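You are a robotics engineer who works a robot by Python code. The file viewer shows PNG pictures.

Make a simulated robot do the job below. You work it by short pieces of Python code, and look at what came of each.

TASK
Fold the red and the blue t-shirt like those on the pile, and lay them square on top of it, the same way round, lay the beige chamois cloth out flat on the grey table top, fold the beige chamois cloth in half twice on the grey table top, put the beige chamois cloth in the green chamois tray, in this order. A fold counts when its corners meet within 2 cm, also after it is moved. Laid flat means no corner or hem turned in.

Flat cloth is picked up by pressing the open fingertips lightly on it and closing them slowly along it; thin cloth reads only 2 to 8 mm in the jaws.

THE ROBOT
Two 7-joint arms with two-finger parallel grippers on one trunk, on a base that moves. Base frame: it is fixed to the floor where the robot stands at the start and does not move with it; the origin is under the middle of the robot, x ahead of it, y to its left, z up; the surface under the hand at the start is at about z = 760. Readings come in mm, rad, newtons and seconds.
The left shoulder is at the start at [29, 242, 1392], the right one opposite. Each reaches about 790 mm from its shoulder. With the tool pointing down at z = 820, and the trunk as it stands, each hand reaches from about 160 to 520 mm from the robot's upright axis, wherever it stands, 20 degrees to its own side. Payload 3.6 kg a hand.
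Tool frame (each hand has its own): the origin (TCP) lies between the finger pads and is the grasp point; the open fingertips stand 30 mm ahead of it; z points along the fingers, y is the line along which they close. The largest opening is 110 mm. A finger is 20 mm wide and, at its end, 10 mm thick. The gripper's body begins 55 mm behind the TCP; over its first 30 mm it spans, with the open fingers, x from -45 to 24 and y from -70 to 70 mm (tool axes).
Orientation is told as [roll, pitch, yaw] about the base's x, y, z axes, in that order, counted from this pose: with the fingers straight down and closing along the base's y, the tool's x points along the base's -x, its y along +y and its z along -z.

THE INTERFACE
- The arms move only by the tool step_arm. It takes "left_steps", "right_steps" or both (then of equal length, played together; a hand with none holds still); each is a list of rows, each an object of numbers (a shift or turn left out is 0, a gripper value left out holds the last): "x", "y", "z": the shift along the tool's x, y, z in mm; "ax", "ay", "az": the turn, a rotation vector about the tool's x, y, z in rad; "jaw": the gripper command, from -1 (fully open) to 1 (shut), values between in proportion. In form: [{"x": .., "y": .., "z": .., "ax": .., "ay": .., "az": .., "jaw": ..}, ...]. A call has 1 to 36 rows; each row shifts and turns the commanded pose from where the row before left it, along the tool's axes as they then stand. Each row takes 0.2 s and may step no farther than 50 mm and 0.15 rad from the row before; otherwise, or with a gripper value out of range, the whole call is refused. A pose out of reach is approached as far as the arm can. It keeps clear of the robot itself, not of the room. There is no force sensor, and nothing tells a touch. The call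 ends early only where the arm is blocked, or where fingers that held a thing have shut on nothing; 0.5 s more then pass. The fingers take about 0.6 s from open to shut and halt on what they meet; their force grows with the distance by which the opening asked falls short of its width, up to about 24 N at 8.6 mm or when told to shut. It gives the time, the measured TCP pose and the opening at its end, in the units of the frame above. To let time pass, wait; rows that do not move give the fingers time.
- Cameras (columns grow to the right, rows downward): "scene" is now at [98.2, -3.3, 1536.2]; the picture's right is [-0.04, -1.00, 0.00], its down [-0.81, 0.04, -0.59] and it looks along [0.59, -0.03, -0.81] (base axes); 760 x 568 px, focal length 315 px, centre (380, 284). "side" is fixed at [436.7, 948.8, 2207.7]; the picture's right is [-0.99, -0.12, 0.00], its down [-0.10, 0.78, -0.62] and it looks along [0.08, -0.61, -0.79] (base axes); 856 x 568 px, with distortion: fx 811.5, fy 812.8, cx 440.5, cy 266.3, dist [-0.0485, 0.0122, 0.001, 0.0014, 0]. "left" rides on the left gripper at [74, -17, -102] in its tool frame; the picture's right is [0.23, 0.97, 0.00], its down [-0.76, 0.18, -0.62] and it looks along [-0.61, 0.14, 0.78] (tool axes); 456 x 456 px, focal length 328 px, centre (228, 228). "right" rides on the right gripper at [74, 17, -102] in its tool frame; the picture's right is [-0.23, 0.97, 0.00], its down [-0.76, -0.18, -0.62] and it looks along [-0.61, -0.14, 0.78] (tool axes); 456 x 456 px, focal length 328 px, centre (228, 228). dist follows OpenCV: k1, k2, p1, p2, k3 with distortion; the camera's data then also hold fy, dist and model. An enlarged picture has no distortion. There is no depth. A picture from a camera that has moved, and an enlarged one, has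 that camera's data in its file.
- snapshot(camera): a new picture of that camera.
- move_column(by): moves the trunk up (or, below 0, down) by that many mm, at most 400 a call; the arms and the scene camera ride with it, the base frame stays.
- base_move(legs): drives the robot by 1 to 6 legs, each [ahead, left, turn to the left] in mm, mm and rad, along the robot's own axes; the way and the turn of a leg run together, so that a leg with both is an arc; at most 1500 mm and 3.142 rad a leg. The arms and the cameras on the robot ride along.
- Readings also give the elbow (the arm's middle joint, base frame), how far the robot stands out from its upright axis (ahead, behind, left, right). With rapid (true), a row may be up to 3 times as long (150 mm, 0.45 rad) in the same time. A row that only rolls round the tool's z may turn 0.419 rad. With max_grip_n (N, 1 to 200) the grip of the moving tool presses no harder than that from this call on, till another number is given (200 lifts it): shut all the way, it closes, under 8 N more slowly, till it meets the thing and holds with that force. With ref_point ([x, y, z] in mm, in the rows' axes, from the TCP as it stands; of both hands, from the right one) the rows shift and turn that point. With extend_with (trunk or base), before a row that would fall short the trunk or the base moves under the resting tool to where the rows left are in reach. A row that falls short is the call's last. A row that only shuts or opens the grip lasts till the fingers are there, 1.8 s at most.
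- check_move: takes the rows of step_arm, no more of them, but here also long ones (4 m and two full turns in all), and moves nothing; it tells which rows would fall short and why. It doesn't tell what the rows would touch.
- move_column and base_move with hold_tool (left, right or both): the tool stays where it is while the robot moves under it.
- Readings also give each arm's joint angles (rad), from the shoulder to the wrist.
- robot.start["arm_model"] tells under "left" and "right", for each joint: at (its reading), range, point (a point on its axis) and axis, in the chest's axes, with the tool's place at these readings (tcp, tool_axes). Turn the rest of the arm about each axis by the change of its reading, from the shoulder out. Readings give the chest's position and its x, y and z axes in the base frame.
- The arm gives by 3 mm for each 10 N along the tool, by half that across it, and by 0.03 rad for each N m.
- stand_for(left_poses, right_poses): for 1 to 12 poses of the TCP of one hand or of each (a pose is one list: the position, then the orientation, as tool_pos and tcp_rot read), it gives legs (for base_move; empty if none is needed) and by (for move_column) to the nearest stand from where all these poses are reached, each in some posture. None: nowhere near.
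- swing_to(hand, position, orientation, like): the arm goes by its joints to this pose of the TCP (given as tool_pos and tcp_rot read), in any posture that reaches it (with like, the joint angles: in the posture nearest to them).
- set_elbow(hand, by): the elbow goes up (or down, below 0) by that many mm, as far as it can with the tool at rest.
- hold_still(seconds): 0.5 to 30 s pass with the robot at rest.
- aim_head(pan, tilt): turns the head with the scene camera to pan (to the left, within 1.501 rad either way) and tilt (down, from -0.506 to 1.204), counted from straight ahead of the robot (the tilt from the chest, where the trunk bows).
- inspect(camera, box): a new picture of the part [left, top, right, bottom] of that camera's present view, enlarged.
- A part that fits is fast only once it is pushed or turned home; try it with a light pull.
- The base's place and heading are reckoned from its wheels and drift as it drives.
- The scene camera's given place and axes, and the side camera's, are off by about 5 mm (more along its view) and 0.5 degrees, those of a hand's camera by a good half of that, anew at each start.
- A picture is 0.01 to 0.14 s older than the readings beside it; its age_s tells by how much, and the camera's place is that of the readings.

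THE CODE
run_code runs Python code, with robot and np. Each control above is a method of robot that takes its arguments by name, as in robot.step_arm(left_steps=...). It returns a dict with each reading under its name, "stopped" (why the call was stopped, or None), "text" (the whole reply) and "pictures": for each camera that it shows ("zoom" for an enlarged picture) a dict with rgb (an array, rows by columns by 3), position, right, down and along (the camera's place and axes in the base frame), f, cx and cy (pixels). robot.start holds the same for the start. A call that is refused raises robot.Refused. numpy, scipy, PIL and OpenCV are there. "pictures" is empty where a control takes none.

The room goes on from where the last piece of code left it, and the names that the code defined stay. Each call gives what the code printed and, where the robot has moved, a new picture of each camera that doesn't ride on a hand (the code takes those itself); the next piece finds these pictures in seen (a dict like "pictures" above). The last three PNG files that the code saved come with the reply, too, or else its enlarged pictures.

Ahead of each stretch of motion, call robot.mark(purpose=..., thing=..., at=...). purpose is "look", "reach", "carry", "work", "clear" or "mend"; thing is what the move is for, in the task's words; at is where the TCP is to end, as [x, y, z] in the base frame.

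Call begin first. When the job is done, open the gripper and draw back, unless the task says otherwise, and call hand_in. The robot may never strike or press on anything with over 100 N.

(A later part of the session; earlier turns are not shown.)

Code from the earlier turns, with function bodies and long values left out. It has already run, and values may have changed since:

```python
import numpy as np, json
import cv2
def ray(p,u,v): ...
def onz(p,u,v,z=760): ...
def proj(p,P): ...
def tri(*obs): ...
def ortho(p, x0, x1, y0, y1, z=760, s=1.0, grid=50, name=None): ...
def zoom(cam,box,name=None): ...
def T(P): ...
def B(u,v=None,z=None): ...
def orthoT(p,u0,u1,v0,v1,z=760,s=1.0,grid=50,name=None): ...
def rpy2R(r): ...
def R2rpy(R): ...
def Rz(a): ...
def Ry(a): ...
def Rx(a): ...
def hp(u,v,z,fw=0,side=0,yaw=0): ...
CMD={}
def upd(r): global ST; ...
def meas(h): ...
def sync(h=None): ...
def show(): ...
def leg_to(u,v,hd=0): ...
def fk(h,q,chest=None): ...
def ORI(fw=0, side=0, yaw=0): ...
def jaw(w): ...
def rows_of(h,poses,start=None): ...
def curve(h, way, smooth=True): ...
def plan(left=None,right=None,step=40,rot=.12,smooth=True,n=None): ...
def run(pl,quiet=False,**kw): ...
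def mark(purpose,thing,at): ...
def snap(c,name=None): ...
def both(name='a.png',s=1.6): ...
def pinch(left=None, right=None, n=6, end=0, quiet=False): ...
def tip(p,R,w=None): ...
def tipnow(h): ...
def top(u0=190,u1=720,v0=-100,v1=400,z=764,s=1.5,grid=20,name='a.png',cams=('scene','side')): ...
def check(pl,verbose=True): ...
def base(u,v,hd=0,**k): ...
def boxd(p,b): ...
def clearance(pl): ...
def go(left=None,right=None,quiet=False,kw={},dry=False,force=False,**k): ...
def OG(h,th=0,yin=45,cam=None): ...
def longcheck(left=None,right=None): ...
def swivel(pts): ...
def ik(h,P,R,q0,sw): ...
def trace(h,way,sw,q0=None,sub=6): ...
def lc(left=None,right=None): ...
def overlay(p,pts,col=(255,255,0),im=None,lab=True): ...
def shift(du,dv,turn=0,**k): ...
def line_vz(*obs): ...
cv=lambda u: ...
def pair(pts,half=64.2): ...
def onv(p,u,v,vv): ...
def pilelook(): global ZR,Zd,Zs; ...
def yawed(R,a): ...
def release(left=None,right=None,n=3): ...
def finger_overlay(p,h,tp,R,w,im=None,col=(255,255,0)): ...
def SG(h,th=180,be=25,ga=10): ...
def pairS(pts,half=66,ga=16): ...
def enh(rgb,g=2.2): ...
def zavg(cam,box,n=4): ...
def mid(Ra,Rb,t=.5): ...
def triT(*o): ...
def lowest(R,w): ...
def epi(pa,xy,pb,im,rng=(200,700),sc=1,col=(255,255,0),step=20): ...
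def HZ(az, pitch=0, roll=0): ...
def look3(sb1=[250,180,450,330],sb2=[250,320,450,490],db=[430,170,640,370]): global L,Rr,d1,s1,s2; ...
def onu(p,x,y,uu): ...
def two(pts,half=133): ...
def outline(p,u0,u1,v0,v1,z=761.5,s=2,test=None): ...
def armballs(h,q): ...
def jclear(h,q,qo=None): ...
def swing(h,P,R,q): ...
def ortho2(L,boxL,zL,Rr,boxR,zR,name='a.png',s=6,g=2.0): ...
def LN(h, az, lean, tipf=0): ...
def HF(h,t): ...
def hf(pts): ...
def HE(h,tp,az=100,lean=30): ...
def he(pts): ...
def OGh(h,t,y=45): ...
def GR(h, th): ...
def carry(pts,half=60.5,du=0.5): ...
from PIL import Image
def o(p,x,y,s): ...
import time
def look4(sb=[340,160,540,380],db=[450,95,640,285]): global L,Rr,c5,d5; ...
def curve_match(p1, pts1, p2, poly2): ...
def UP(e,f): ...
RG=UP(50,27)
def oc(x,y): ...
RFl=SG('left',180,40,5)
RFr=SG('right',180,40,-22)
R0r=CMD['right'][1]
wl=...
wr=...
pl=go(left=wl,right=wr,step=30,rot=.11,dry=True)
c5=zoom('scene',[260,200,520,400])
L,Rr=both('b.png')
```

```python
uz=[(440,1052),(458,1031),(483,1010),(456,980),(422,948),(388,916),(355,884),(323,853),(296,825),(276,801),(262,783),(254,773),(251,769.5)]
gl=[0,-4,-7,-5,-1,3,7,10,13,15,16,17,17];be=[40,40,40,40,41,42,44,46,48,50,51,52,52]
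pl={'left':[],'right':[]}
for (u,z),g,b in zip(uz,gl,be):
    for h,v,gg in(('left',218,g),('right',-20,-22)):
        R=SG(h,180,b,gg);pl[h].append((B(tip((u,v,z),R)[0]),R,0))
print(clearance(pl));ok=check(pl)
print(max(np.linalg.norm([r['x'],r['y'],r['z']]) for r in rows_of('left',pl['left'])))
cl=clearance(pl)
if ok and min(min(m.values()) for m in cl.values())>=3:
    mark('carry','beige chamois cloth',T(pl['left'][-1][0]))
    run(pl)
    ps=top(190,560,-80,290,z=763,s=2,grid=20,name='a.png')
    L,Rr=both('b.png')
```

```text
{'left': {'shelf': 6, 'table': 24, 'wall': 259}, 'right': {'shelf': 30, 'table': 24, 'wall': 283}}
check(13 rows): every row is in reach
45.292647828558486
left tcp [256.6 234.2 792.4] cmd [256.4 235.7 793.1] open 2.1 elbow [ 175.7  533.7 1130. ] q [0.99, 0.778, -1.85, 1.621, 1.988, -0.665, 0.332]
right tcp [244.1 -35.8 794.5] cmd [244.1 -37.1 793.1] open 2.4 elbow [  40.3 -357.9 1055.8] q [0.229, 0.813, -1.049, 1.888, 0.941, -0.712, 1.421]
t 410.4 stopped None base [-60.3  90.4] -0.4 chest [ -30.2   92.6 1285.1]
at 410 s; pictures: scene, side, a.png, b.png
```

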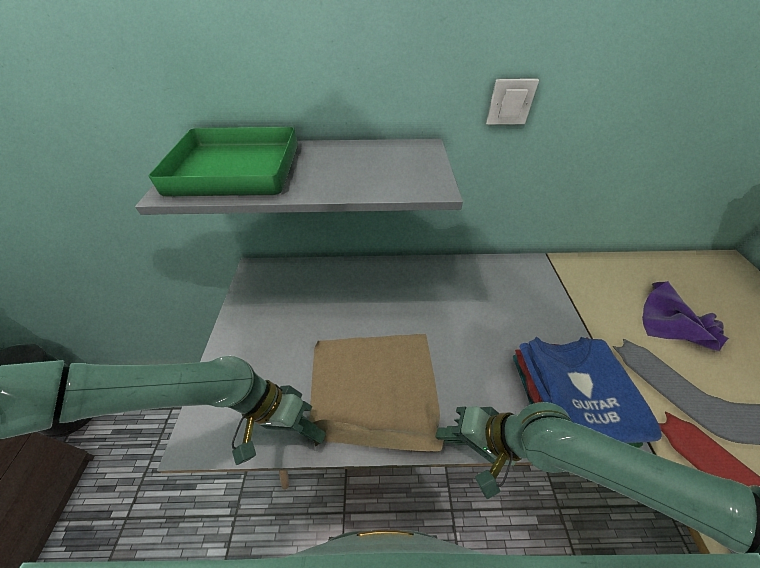

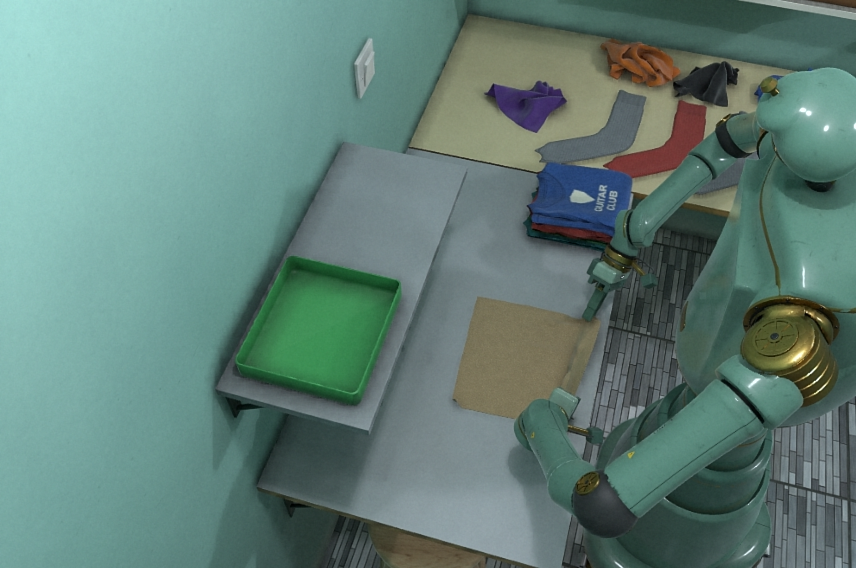

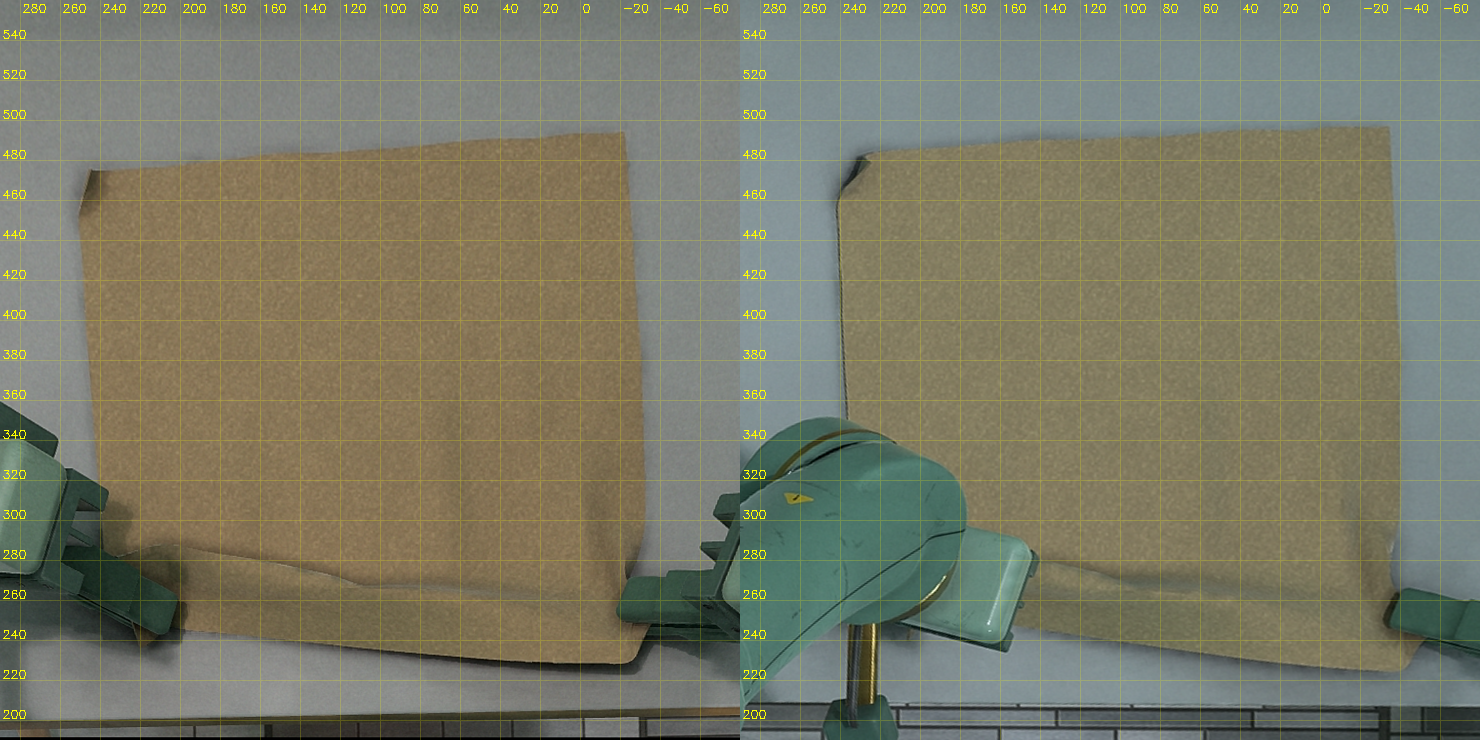

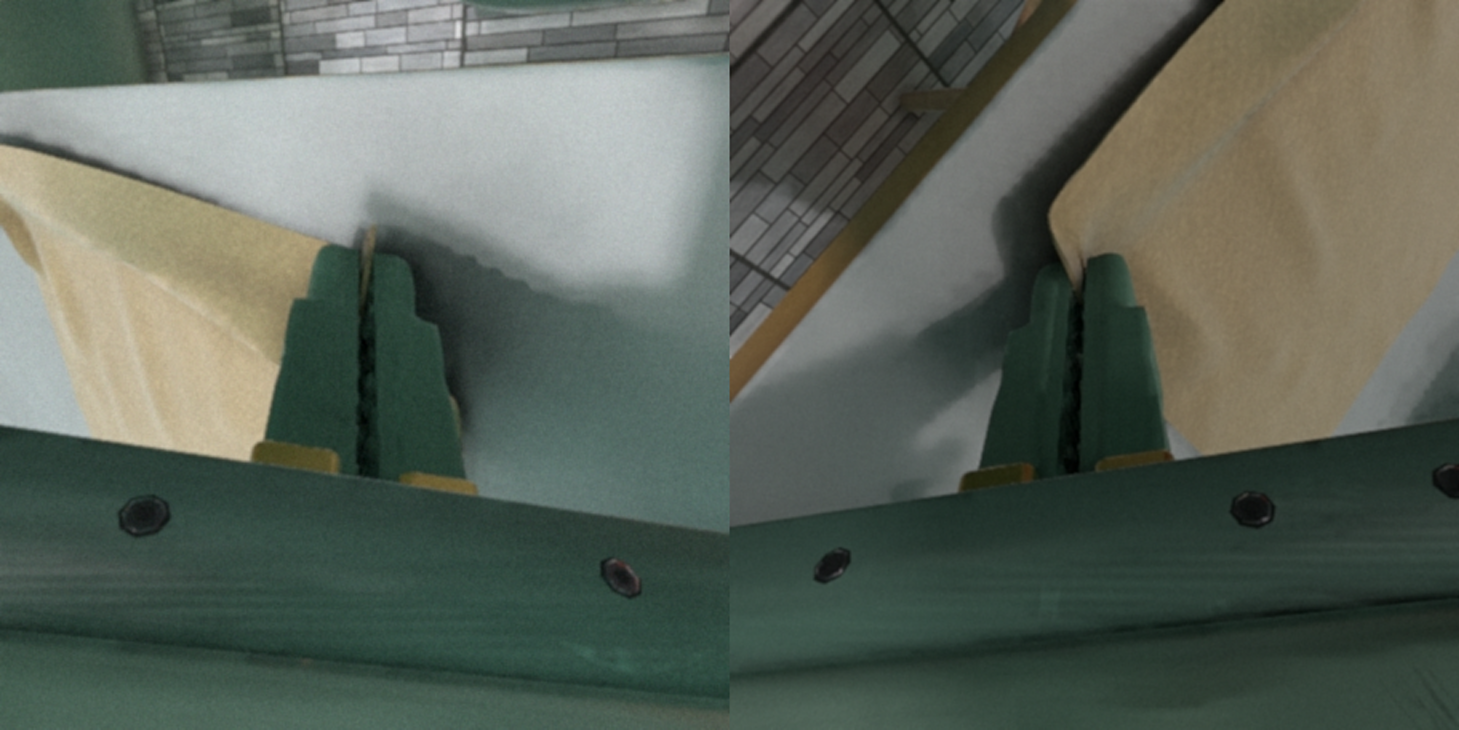

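```python
e1=zavg('scene',[300,328,345,362],6);e2=zavg('side',[438,380,488,414],6)
Image.fromarray(np.hstack([enh(e1['rgb'],1.7),enh(e2['rgb'],1.7)[:568]])).save('a.png')
e3=zavg('scene',[290,395,460,470],4);Image.fromarray(cv2.resize(enh(e3['rgb'],1.7),None,fx=1.6,fy=1.6,interpolation=cv2.INTER_CUBIC)).save('b.png')
print(tipnow('left'),tipnow('right'))
```

```text
[251.  218.  769.5] [251.  -20.  769.5]
at 410 s; pictures: a.png, b.png
```

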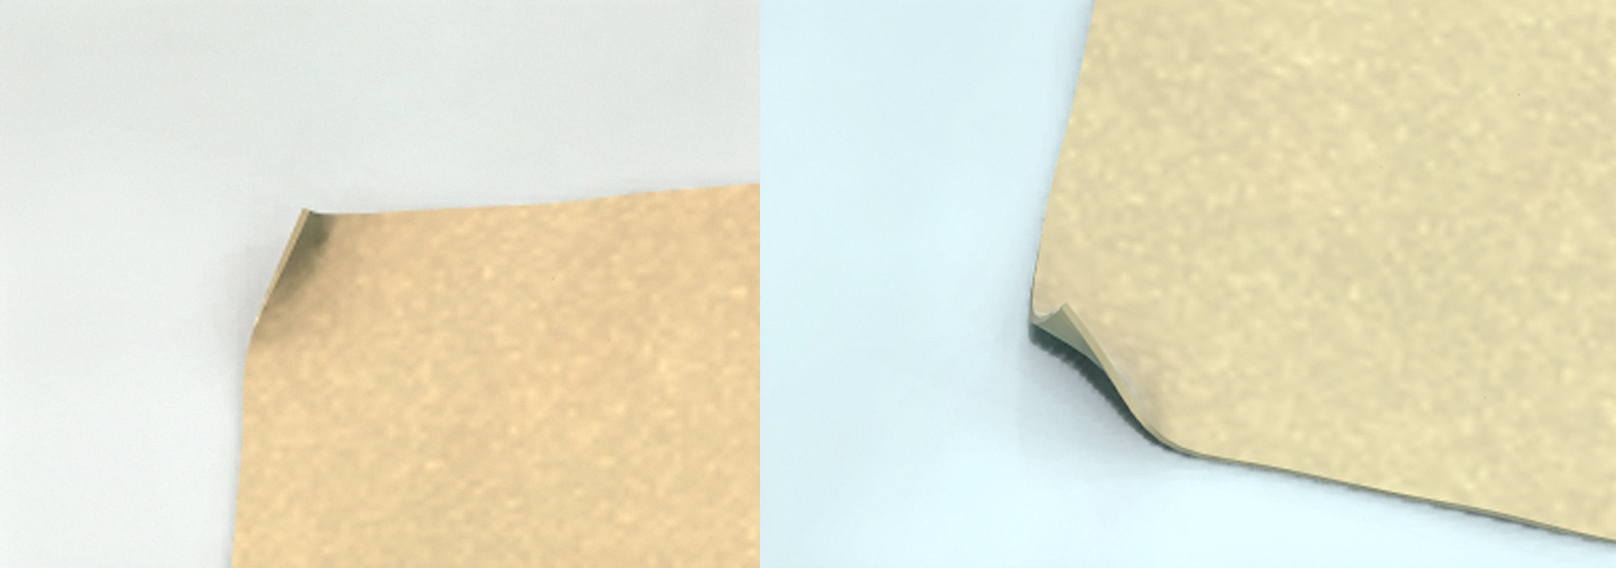

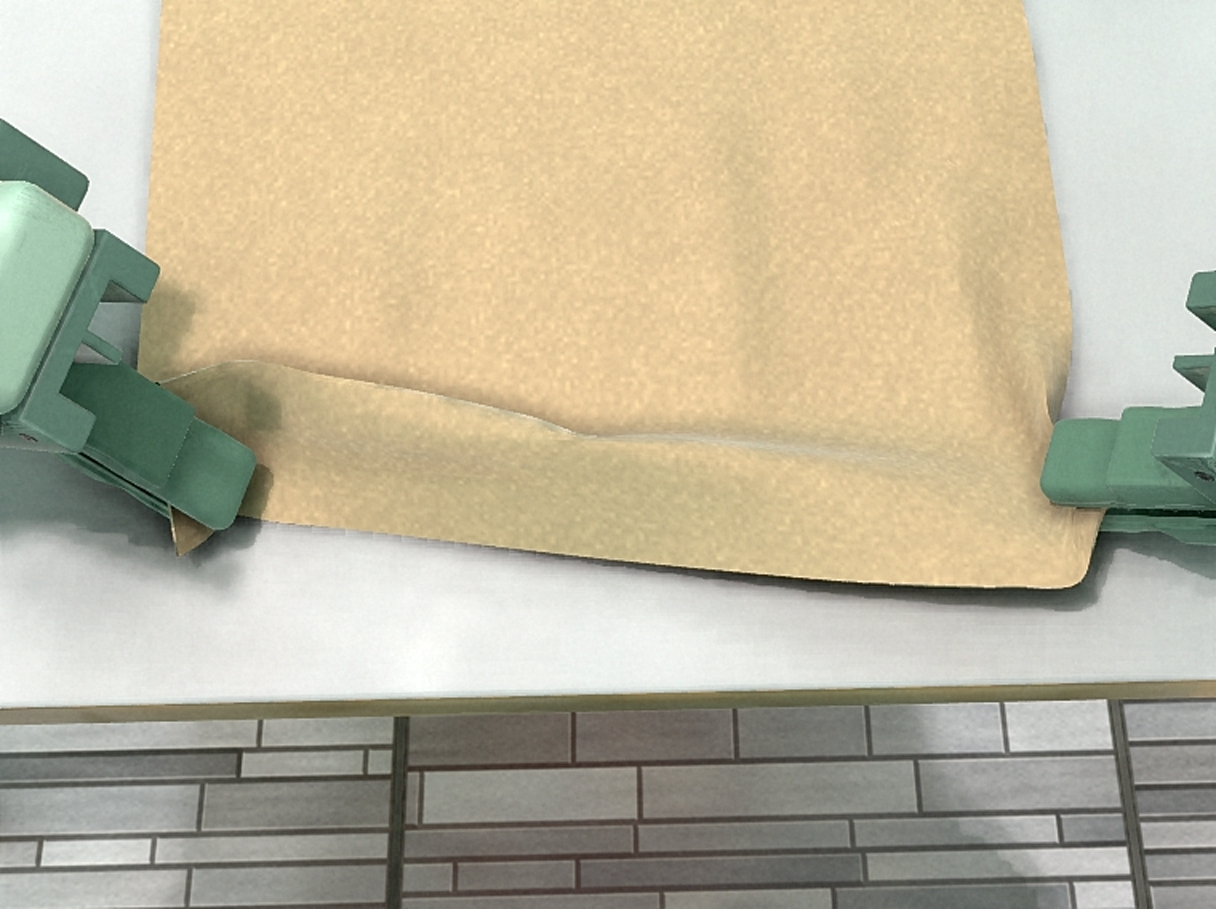

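```python
Rl=SG('left',180,50,24);Rr_=CMD['right'][1]
mark('work','beige chamois cloth',tip((222,217.5,770),Rl)[0])
go(left=[tip((236,218,773),mid(CMD['left'][1],Rl,.5),0),tip((222,217.5,770),Rl,0)],right=[tip((249,-20,770),Rr_,0),tip((247,-20,769.5),Rr_,0)],n=4)
e3=zavg('scene',[290,325,460,475],3)
orthoT(e3,180,520,-60,280,z=763,s=2.6,grid=20,name='a.png')
e2=zavg('side',[440,280,640,440],3);Image.fromarray(enh(e2['rgb'],1.6)).save('b.png')
```

```text
left tcp [230.1 234.  792. ] cmd [229.8 235.1 793. ] open 2.1 elbow [ 168.2  536.4 1125.9] q [0.955, 0.791, -1.833, 1.642, 2.037, -0.737, 0.218]
right tcp [240.1 -35.9 794.2] cmd [240.1 -37.1 793.1] open 2.4 elbow [  37.4 -359.6 1057. ] q [0.216, 0.817, -1.047, 1.897, 0.929, -0.71, 1.426]
t 411.7 stopped None base [-60.3  90.4] -0.4 chest [ -30.    92.4 1285.1]
at 412 s; pictures: scene, side, a.png, b.png
```

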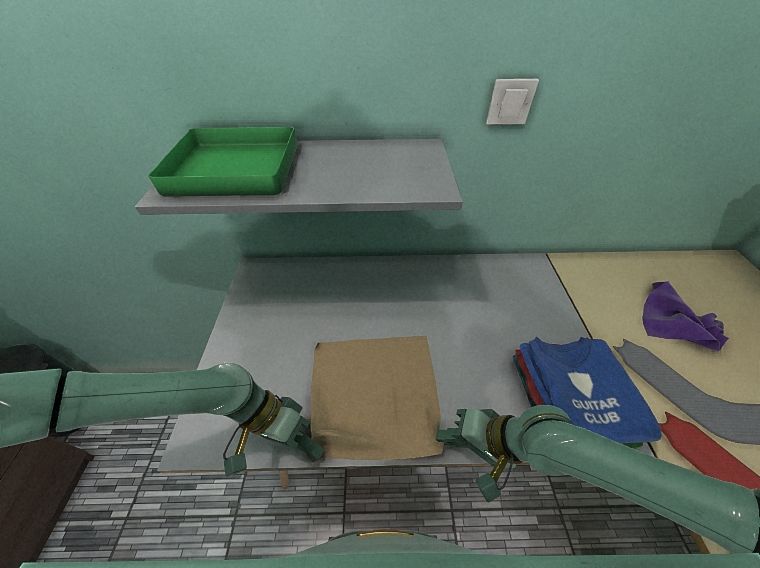

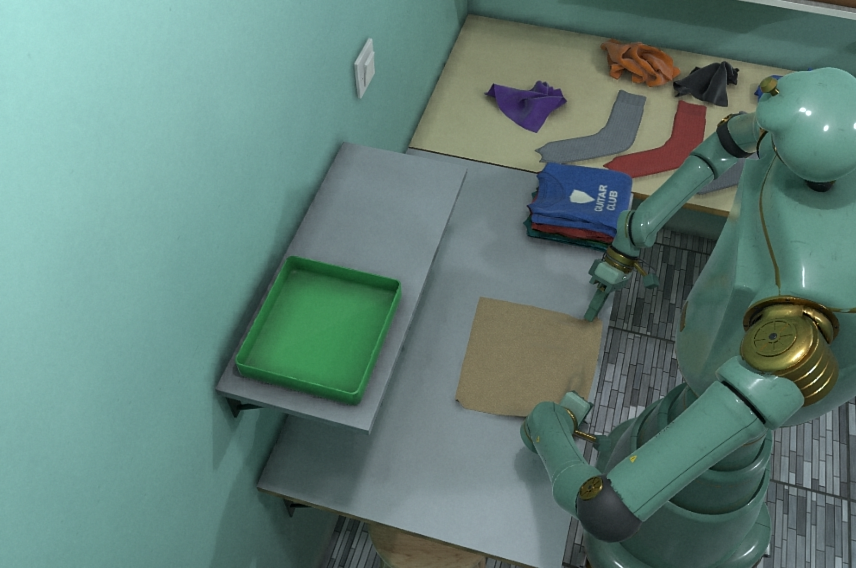

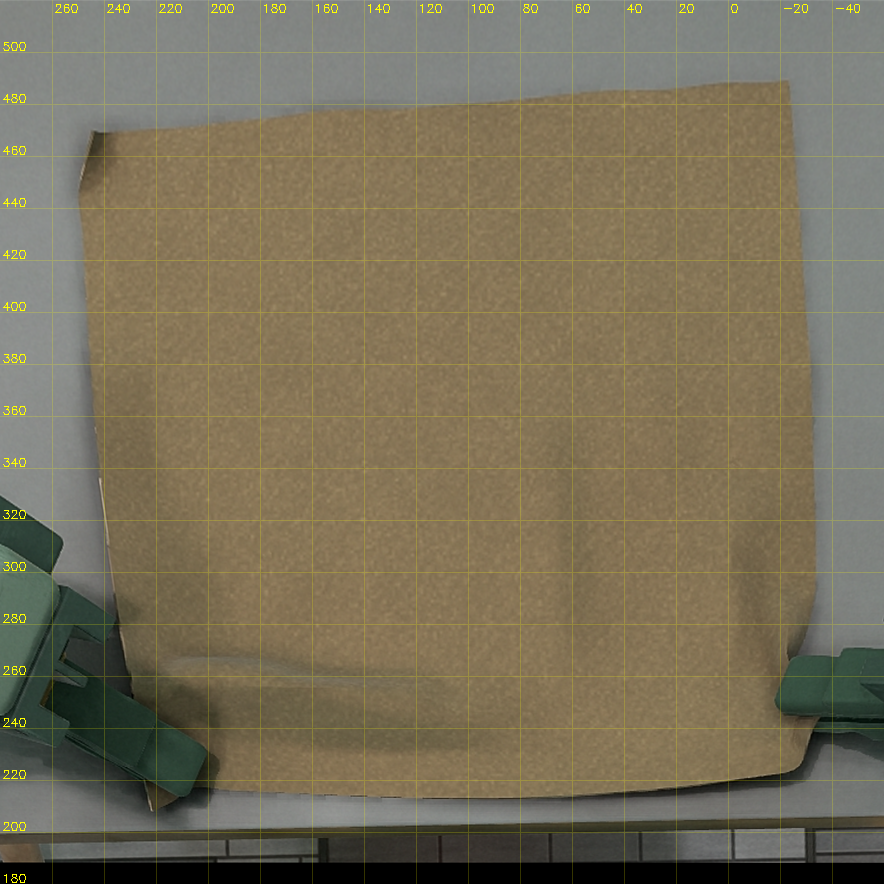

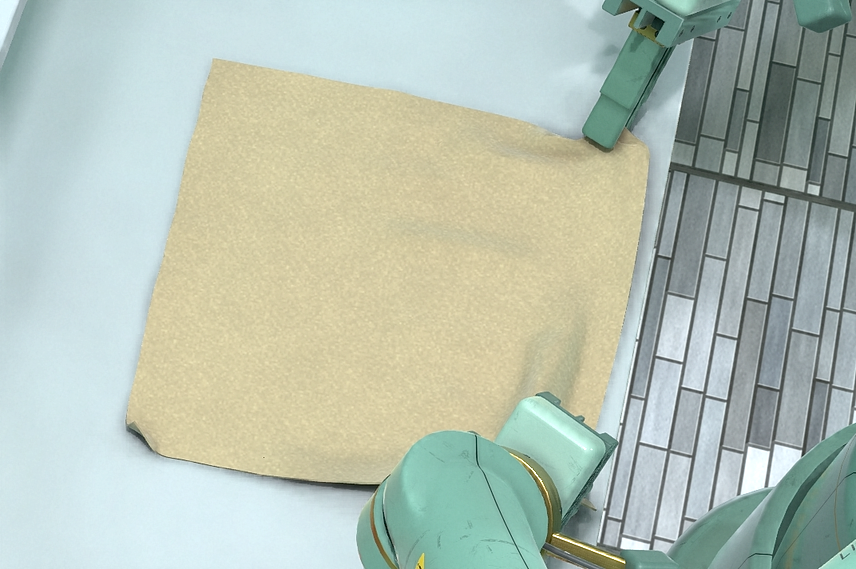

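```python
Rl=CMD['left'][1];Rr_=CMD['right'][1]
RL2=ORI(22,-12,-20);RR2=ORI(25,8,25)
wl=[tip((222,218.5,773.5),Rl,15),tip((227,236,777),Rl,20),tip((240,258,800),Rl,20),tip((330,262,835),mid(Rl,RL2,.6),10),tip((410,235,815),RL2,0)]
wr=[tip((247,-21,773),Rr_,15),tip((243,-39,777),Rr_,20),tip((248,-60,800),Rr_,22),tip((330,-60,838),mid(Rr_,RR2,.6),28),tip((410,-40,835),RR2,33)]
mark('clear','beige chamois cloth',wl[2][0])
go(left=wl[:1],right=wr[:1],n=2,quiet=True)
go(left=wl[1:],right=wr[1:],step=[12,20,38,35])
e3=zavg('scene',[290,325,460,475],3)
orthoT(e3,180,520,-60,280,z=763,s=2.6,grid=20,name='a.png')
e2=zavg('side',[440,280,640,440],3);Image.fromarray(enh(e2['rgb'],1.6)).save('c.png')
L,Rr=both('b.png')
```

```text
left tcp [399.  239.7 841.7] cmd [398.8 240.8 842.2] open 0.0 elbow [ 215.4  506.4 1153.1] q [1.147, 0.67, -1.813, 1.716, 0.909, -0.956, 1.391]
right tcp [397.2 -43.3 863.3] cmd [397.3 -43.8 861.9] open 33.2 elbow [ 155.9 -306.1 1071.1] q [0.695, 0.613, -1.183, 1.796, 0.866, -1.407, 1.122]
t 415.7 stopped None base [-60.3  90.4] -0.4 chest [ -30.1   92.6 1285.7]
at 416 s; pictures: scene, side, a.png, c.png, b.png
```

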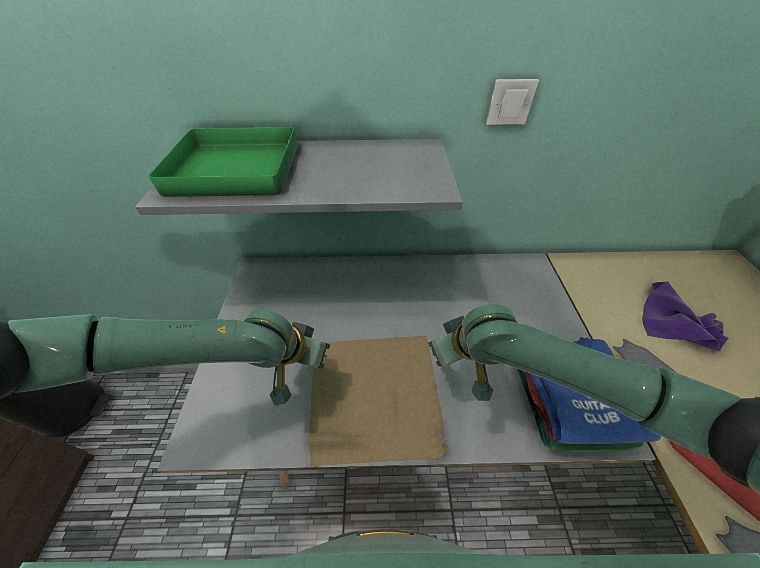

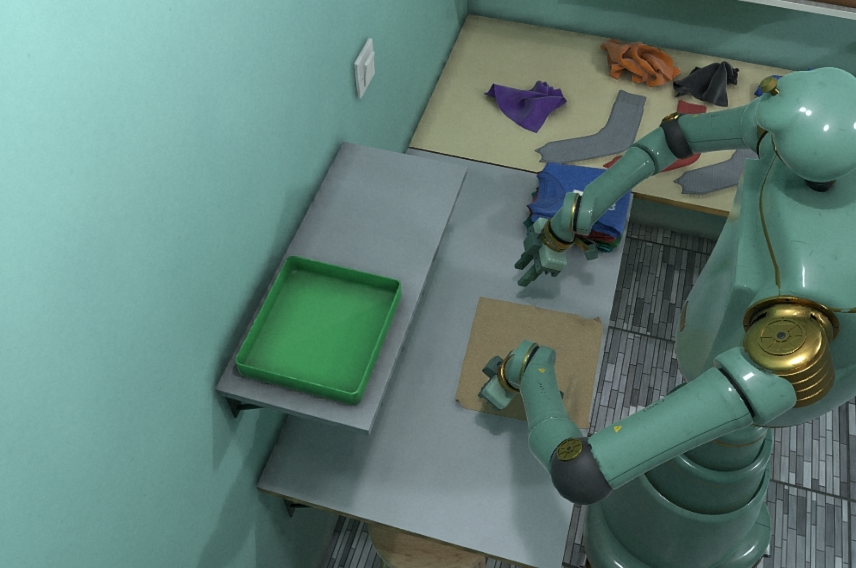

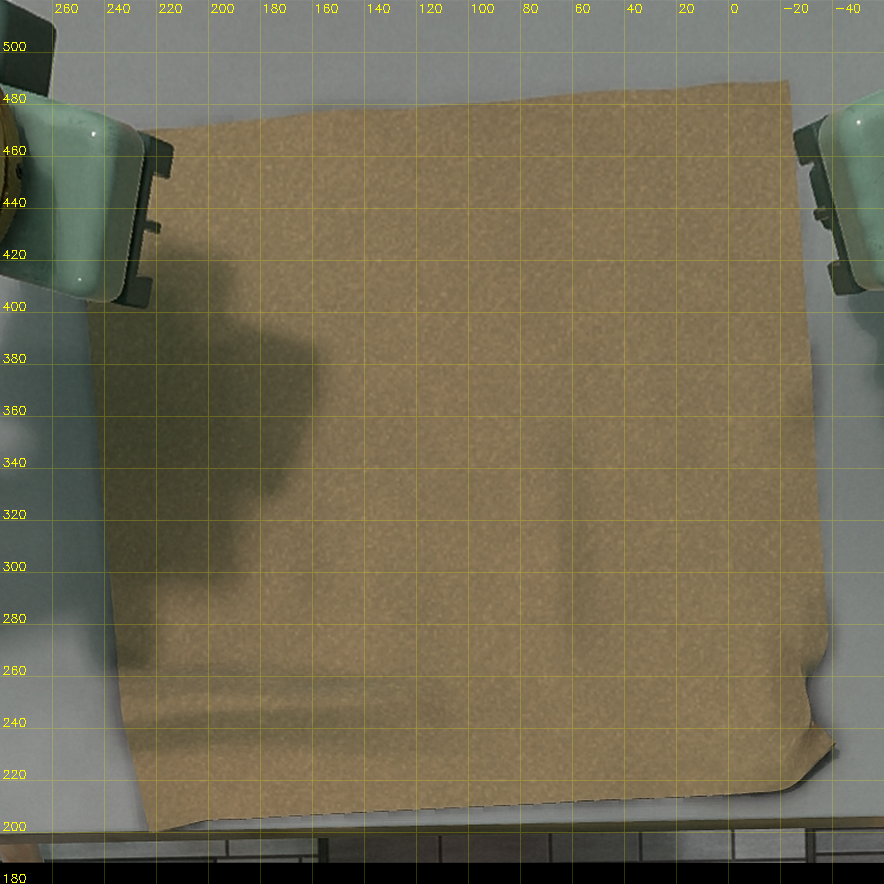

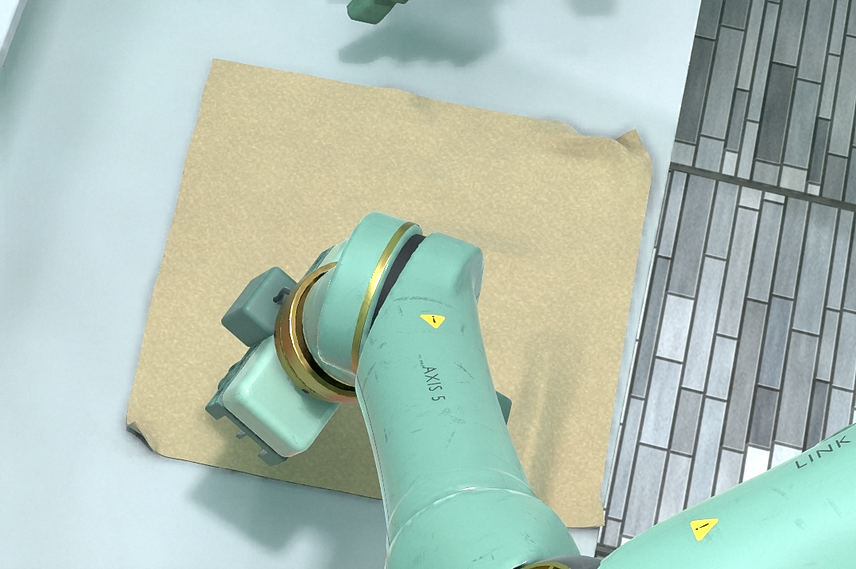

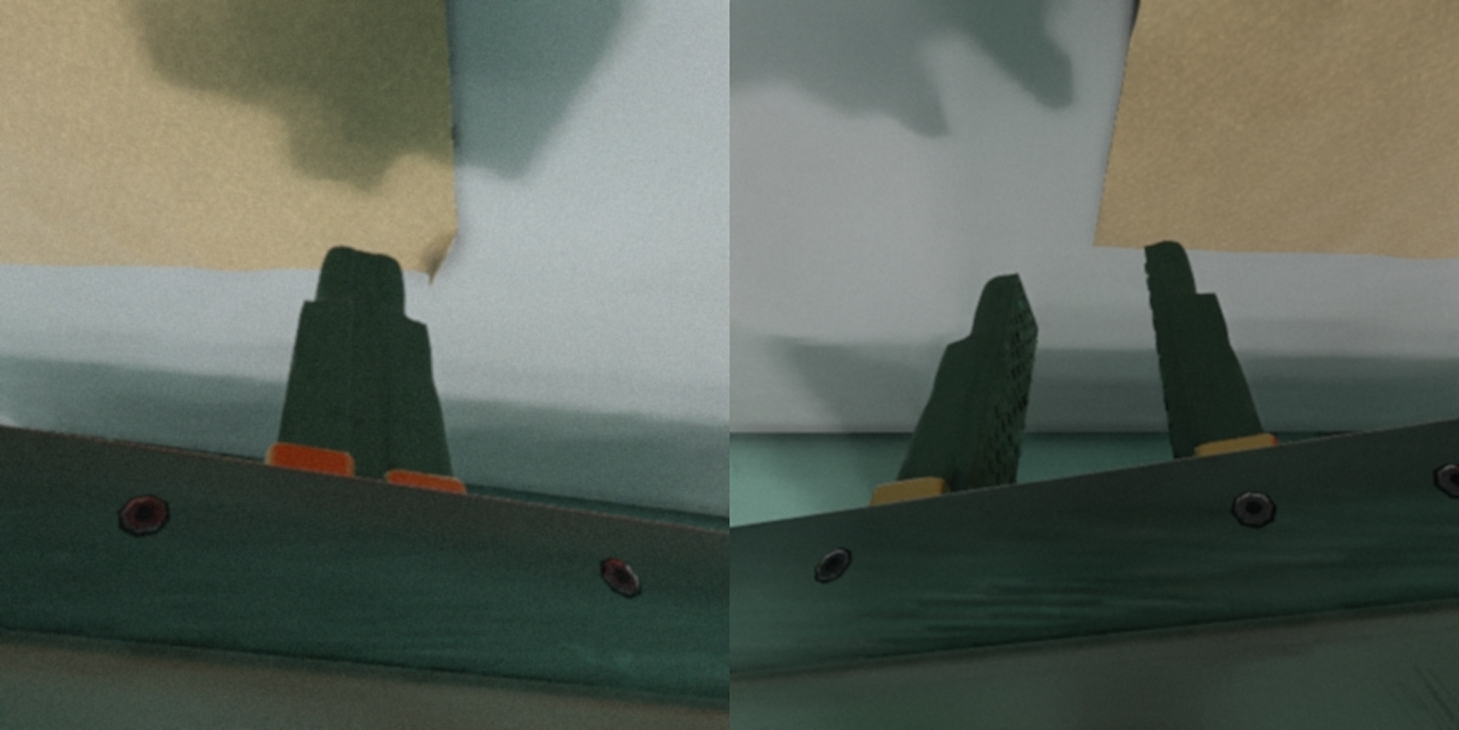

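```python
a1=zavg('scene',[415,425,465,465],6);a2=zavg('side',[565,298,615,334],6)
Image.fromarray(np.hstack([enh(a1['rgb'],1.7),enh(a2['rgb'],1.7)[:568]])).save('a.png')
Lz=zavg('left',[225,110,325,210],4);d2=zavg('side',[438,380,488,414],6)
Image.fromarray(np.hstack([cv2.resize(enh(Lz['rgb'],1.4),(568,568)),enh(d2['rgb'],1.7)[:568]])).save('b.png')
L=zavg('left',[0,0,456,456],3);Rr=zavg('right',[0,0,456,456],3)
Image.fromarray(np.hstack([orthoT(L,410,510,190,290,z=762.5,s=6,grid=10),orthoT(Rr,420,520,-70,30,z=762.5,s=6,grid=10)])).save('c.png')
```

```text
at 416 s; pictures: a.png, b.png, c.png
```

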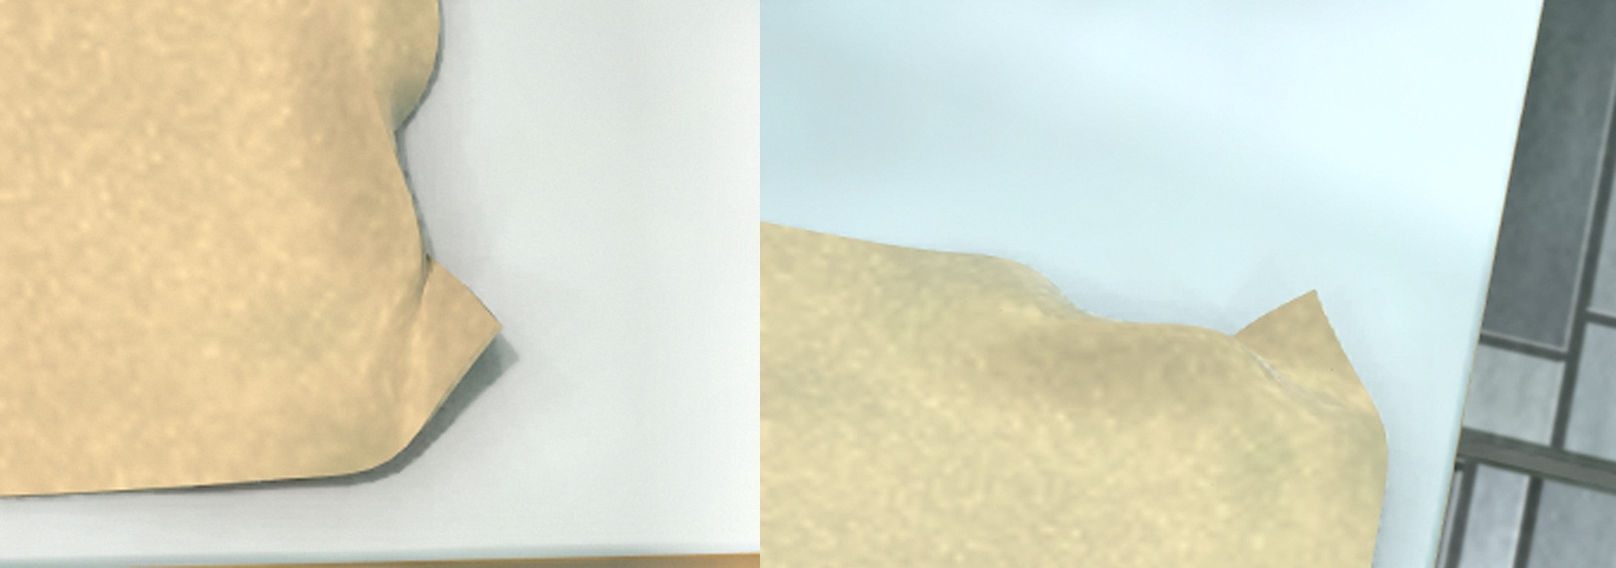

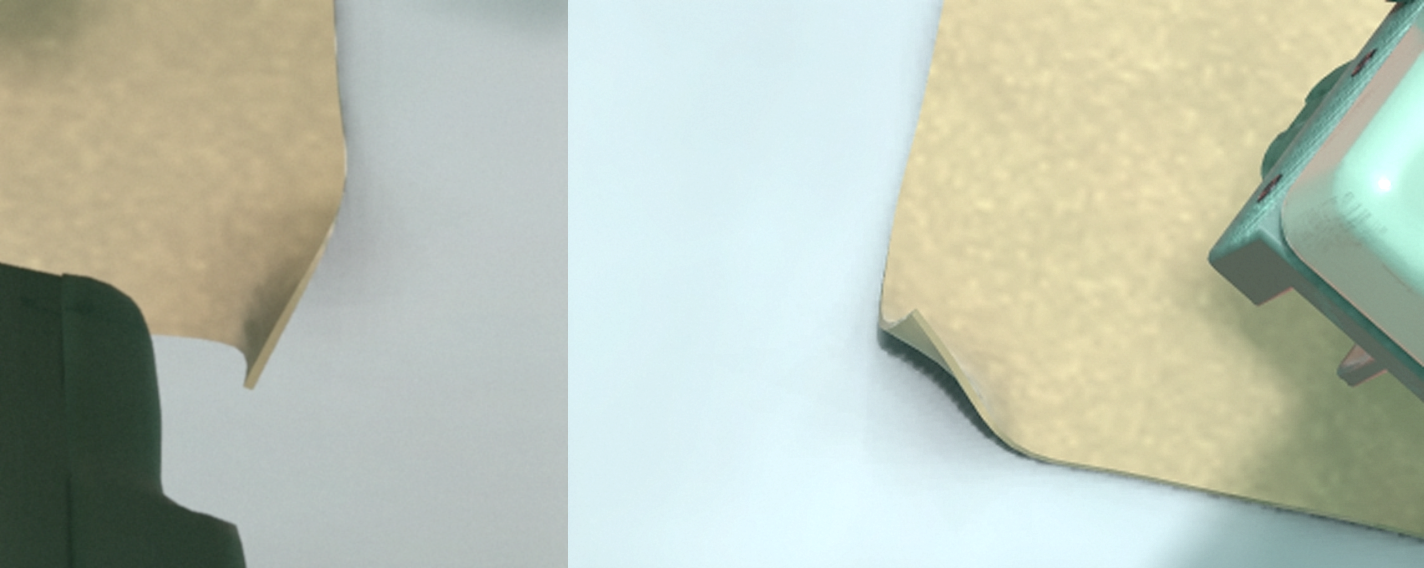

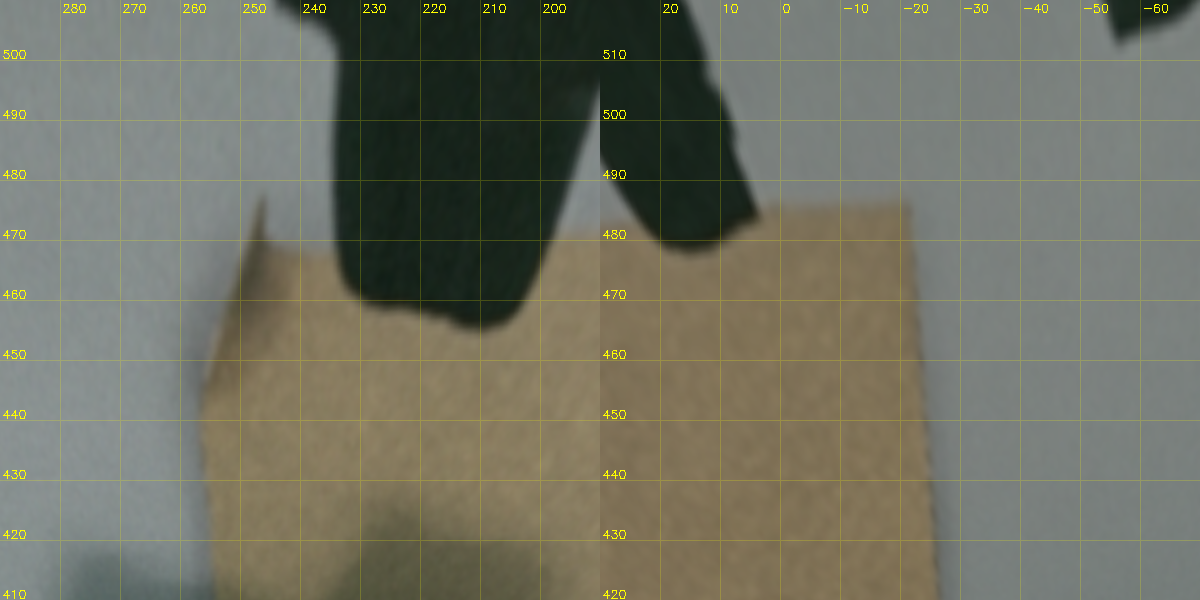

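```python
RL3=yawed(ORI(0,-25,0),-12);RL3=ORI(8,-25,-12)
RR3=ORI(15,12,15)
wl=[tip((444,222,785),RL3,0),tip((453,226,769.5),RL3,0),tip((459,238,767.5),RL3,0),tip((461,244,764.5),RL3,0)]
wr=[tip((300,-42,830),mid(CMD['right'][1],RR3,.7),10),tip((258,-38,812),RR3,0),tip((240,-38,803),RR3,0),tip((234,-38,800),RR3,0)]
mark('work','beige chamois cloth',wl[-1][0])
go(left=wl,right=wr,step=[35,25,10,5])
L=zavg('left',[0,0,456,456],2);Rr=zavg('right',[0,0,456,456],2)
Image.fromarray(cv2.resize(np.hstack([enh(L['rgb'],1.3),enh(Rr['rgb'],1.8)]),None,fx=1.6,fy=1.6,interpolation=cv2.INTER_CUBIC)).save('a.png')
Rz_=zavg('right',[150,50,330,230],4);Image.fromarray(cv2.resize(enh(Rz_['rgb'],1.8),None,fx=2,fy=2,interpolation=cv2.INTER_CUBIC)).save('b.png')
orthoT(Rr,195,315,-75,45,z=762.5,s=7,grid=10,name='c.png')
```

```text
left tcp [457.5 254.9 791.3] cmd [456.8 256.6 791.4] open 0.0 elbow [ 227.4  460.6 1126. ] q [1.068, 0.506, -1.684, 1.063, 1.887, -0.747, 0.393]
right tcp [225.8 -43.2 828.7] cmd [226.2 -44.  828.3] open 0.0 elbow [  68.9 -345.6 1054. ] q [0.361, 0.768, -1.21, 2.138, 0.754, -1.45, 1.454]
t 417.8 stopped None base [-60.3  90.4] -0.4 chest [ -30.3   92.6 1285.7]
at 418 s; pictures: scene, side, a.png, b.png, c.png
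```

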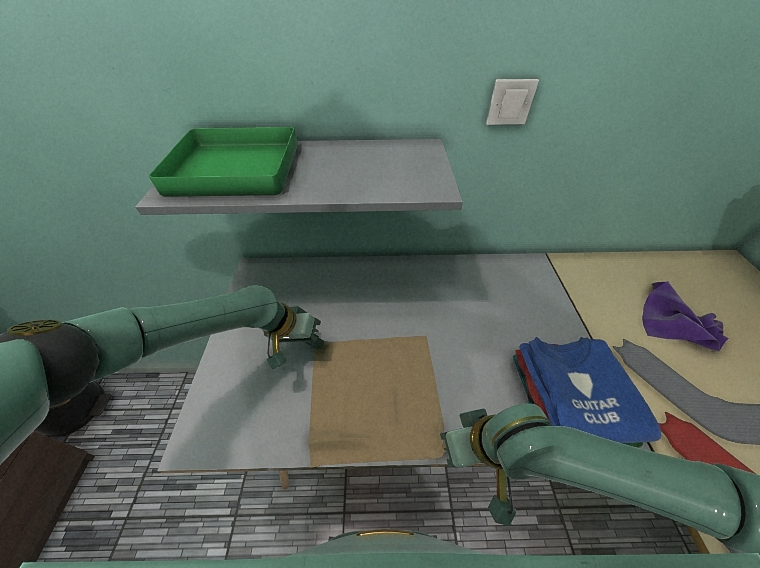

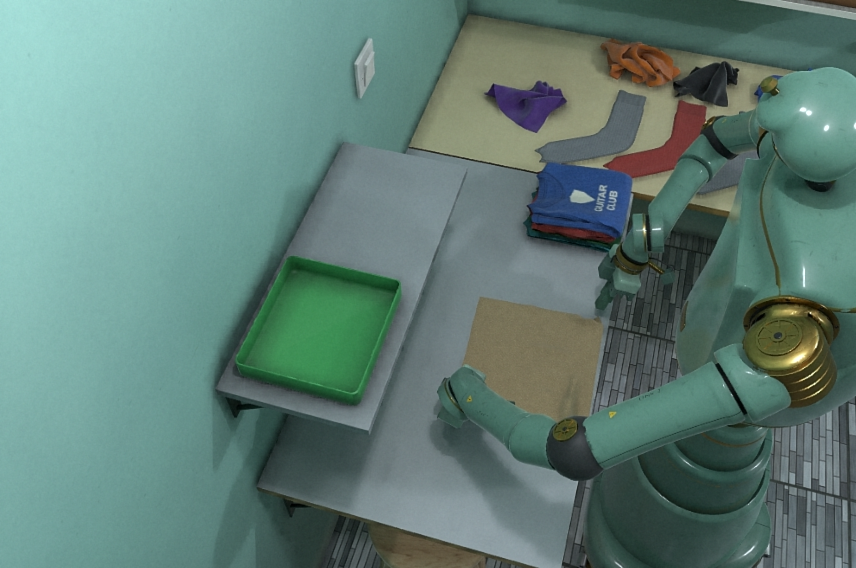

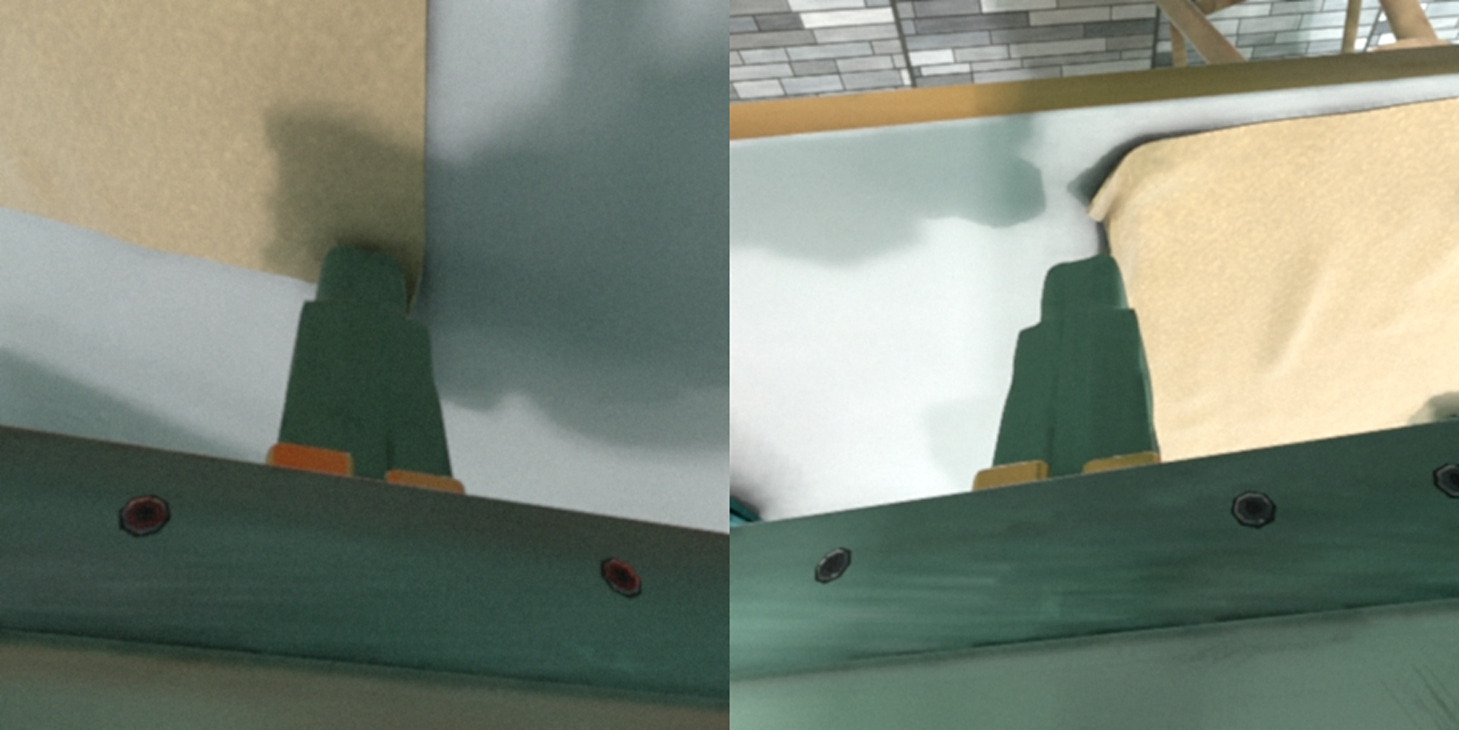

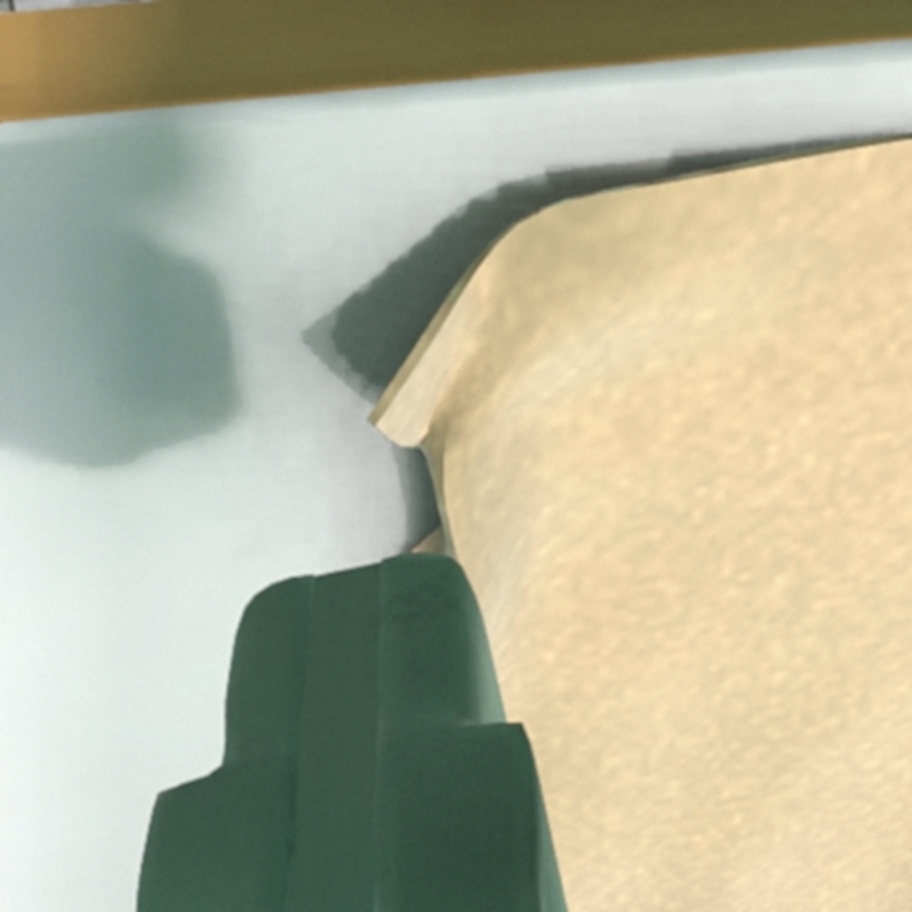

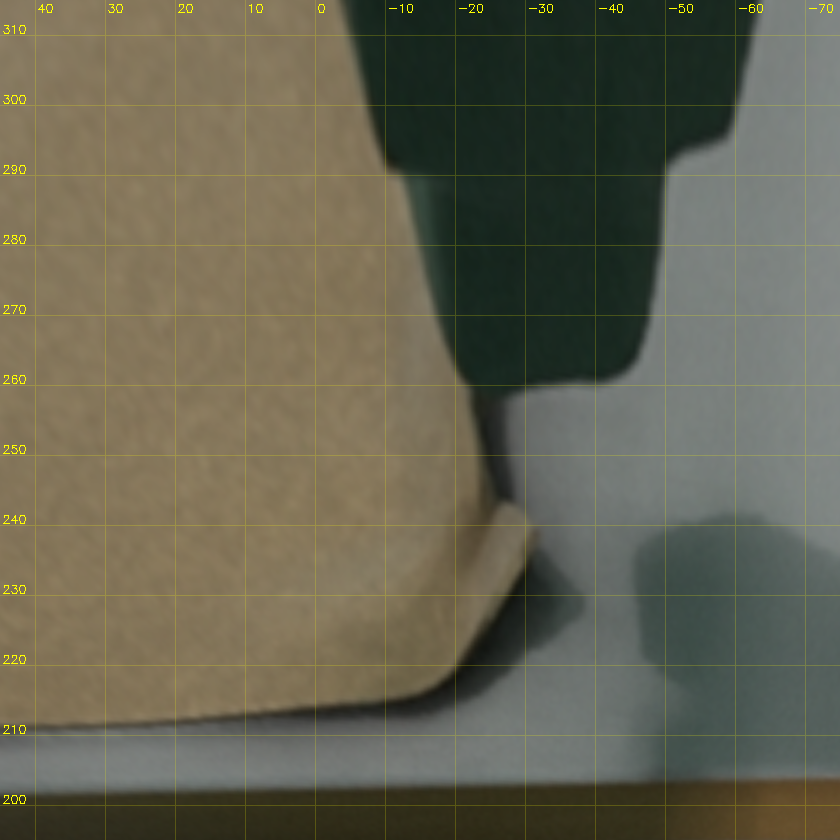

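```python
offs=(0,0)
print('tip',triT((a1,500,326),o(Rz_,372,420,2)))
print('kink',triT((a1,430,262),o(Rz_,418,447,2)))
curve_match(a1,np.array([(418,220),(405,175),(394,132),(425,90)]),Rz_,np.array([(418,447),(443,455),(445,500),(455,555)])/2)
Lz=zavg('left',[190,120,300,230],4);Image.fromarray(cv2.resize(enh(Lz['rgb'],1.8),None,fx=1.5,fy=1.5,interpolation=cv2.INTER_CUBIC)).save('a.png')
e3=zavg('scene',[300,322,350,360],4);Image.fromarray(enh(e3['rgb'],1.7)).save('b.png')
```

```text
tip (array([228.8, -36.5, 777.8]), [2.2, 2.2])
kink (array([238.9, -29.7, 770. ]), [2.0, 2.0])
[418 220] [[241.9, -27.5, 782.0]]
[405 175] ('best', array([248.4, -26.6, 775.9]), np.float64(2.0))
[394 132] ('best', array([254.7, -25.9, 770.6]), np.float64(3.2))
[425  90] ('best', array([258. , -28.1, 770.4]), np.float64(6.7))
at 418 s; pictures: a.png, b.png
```

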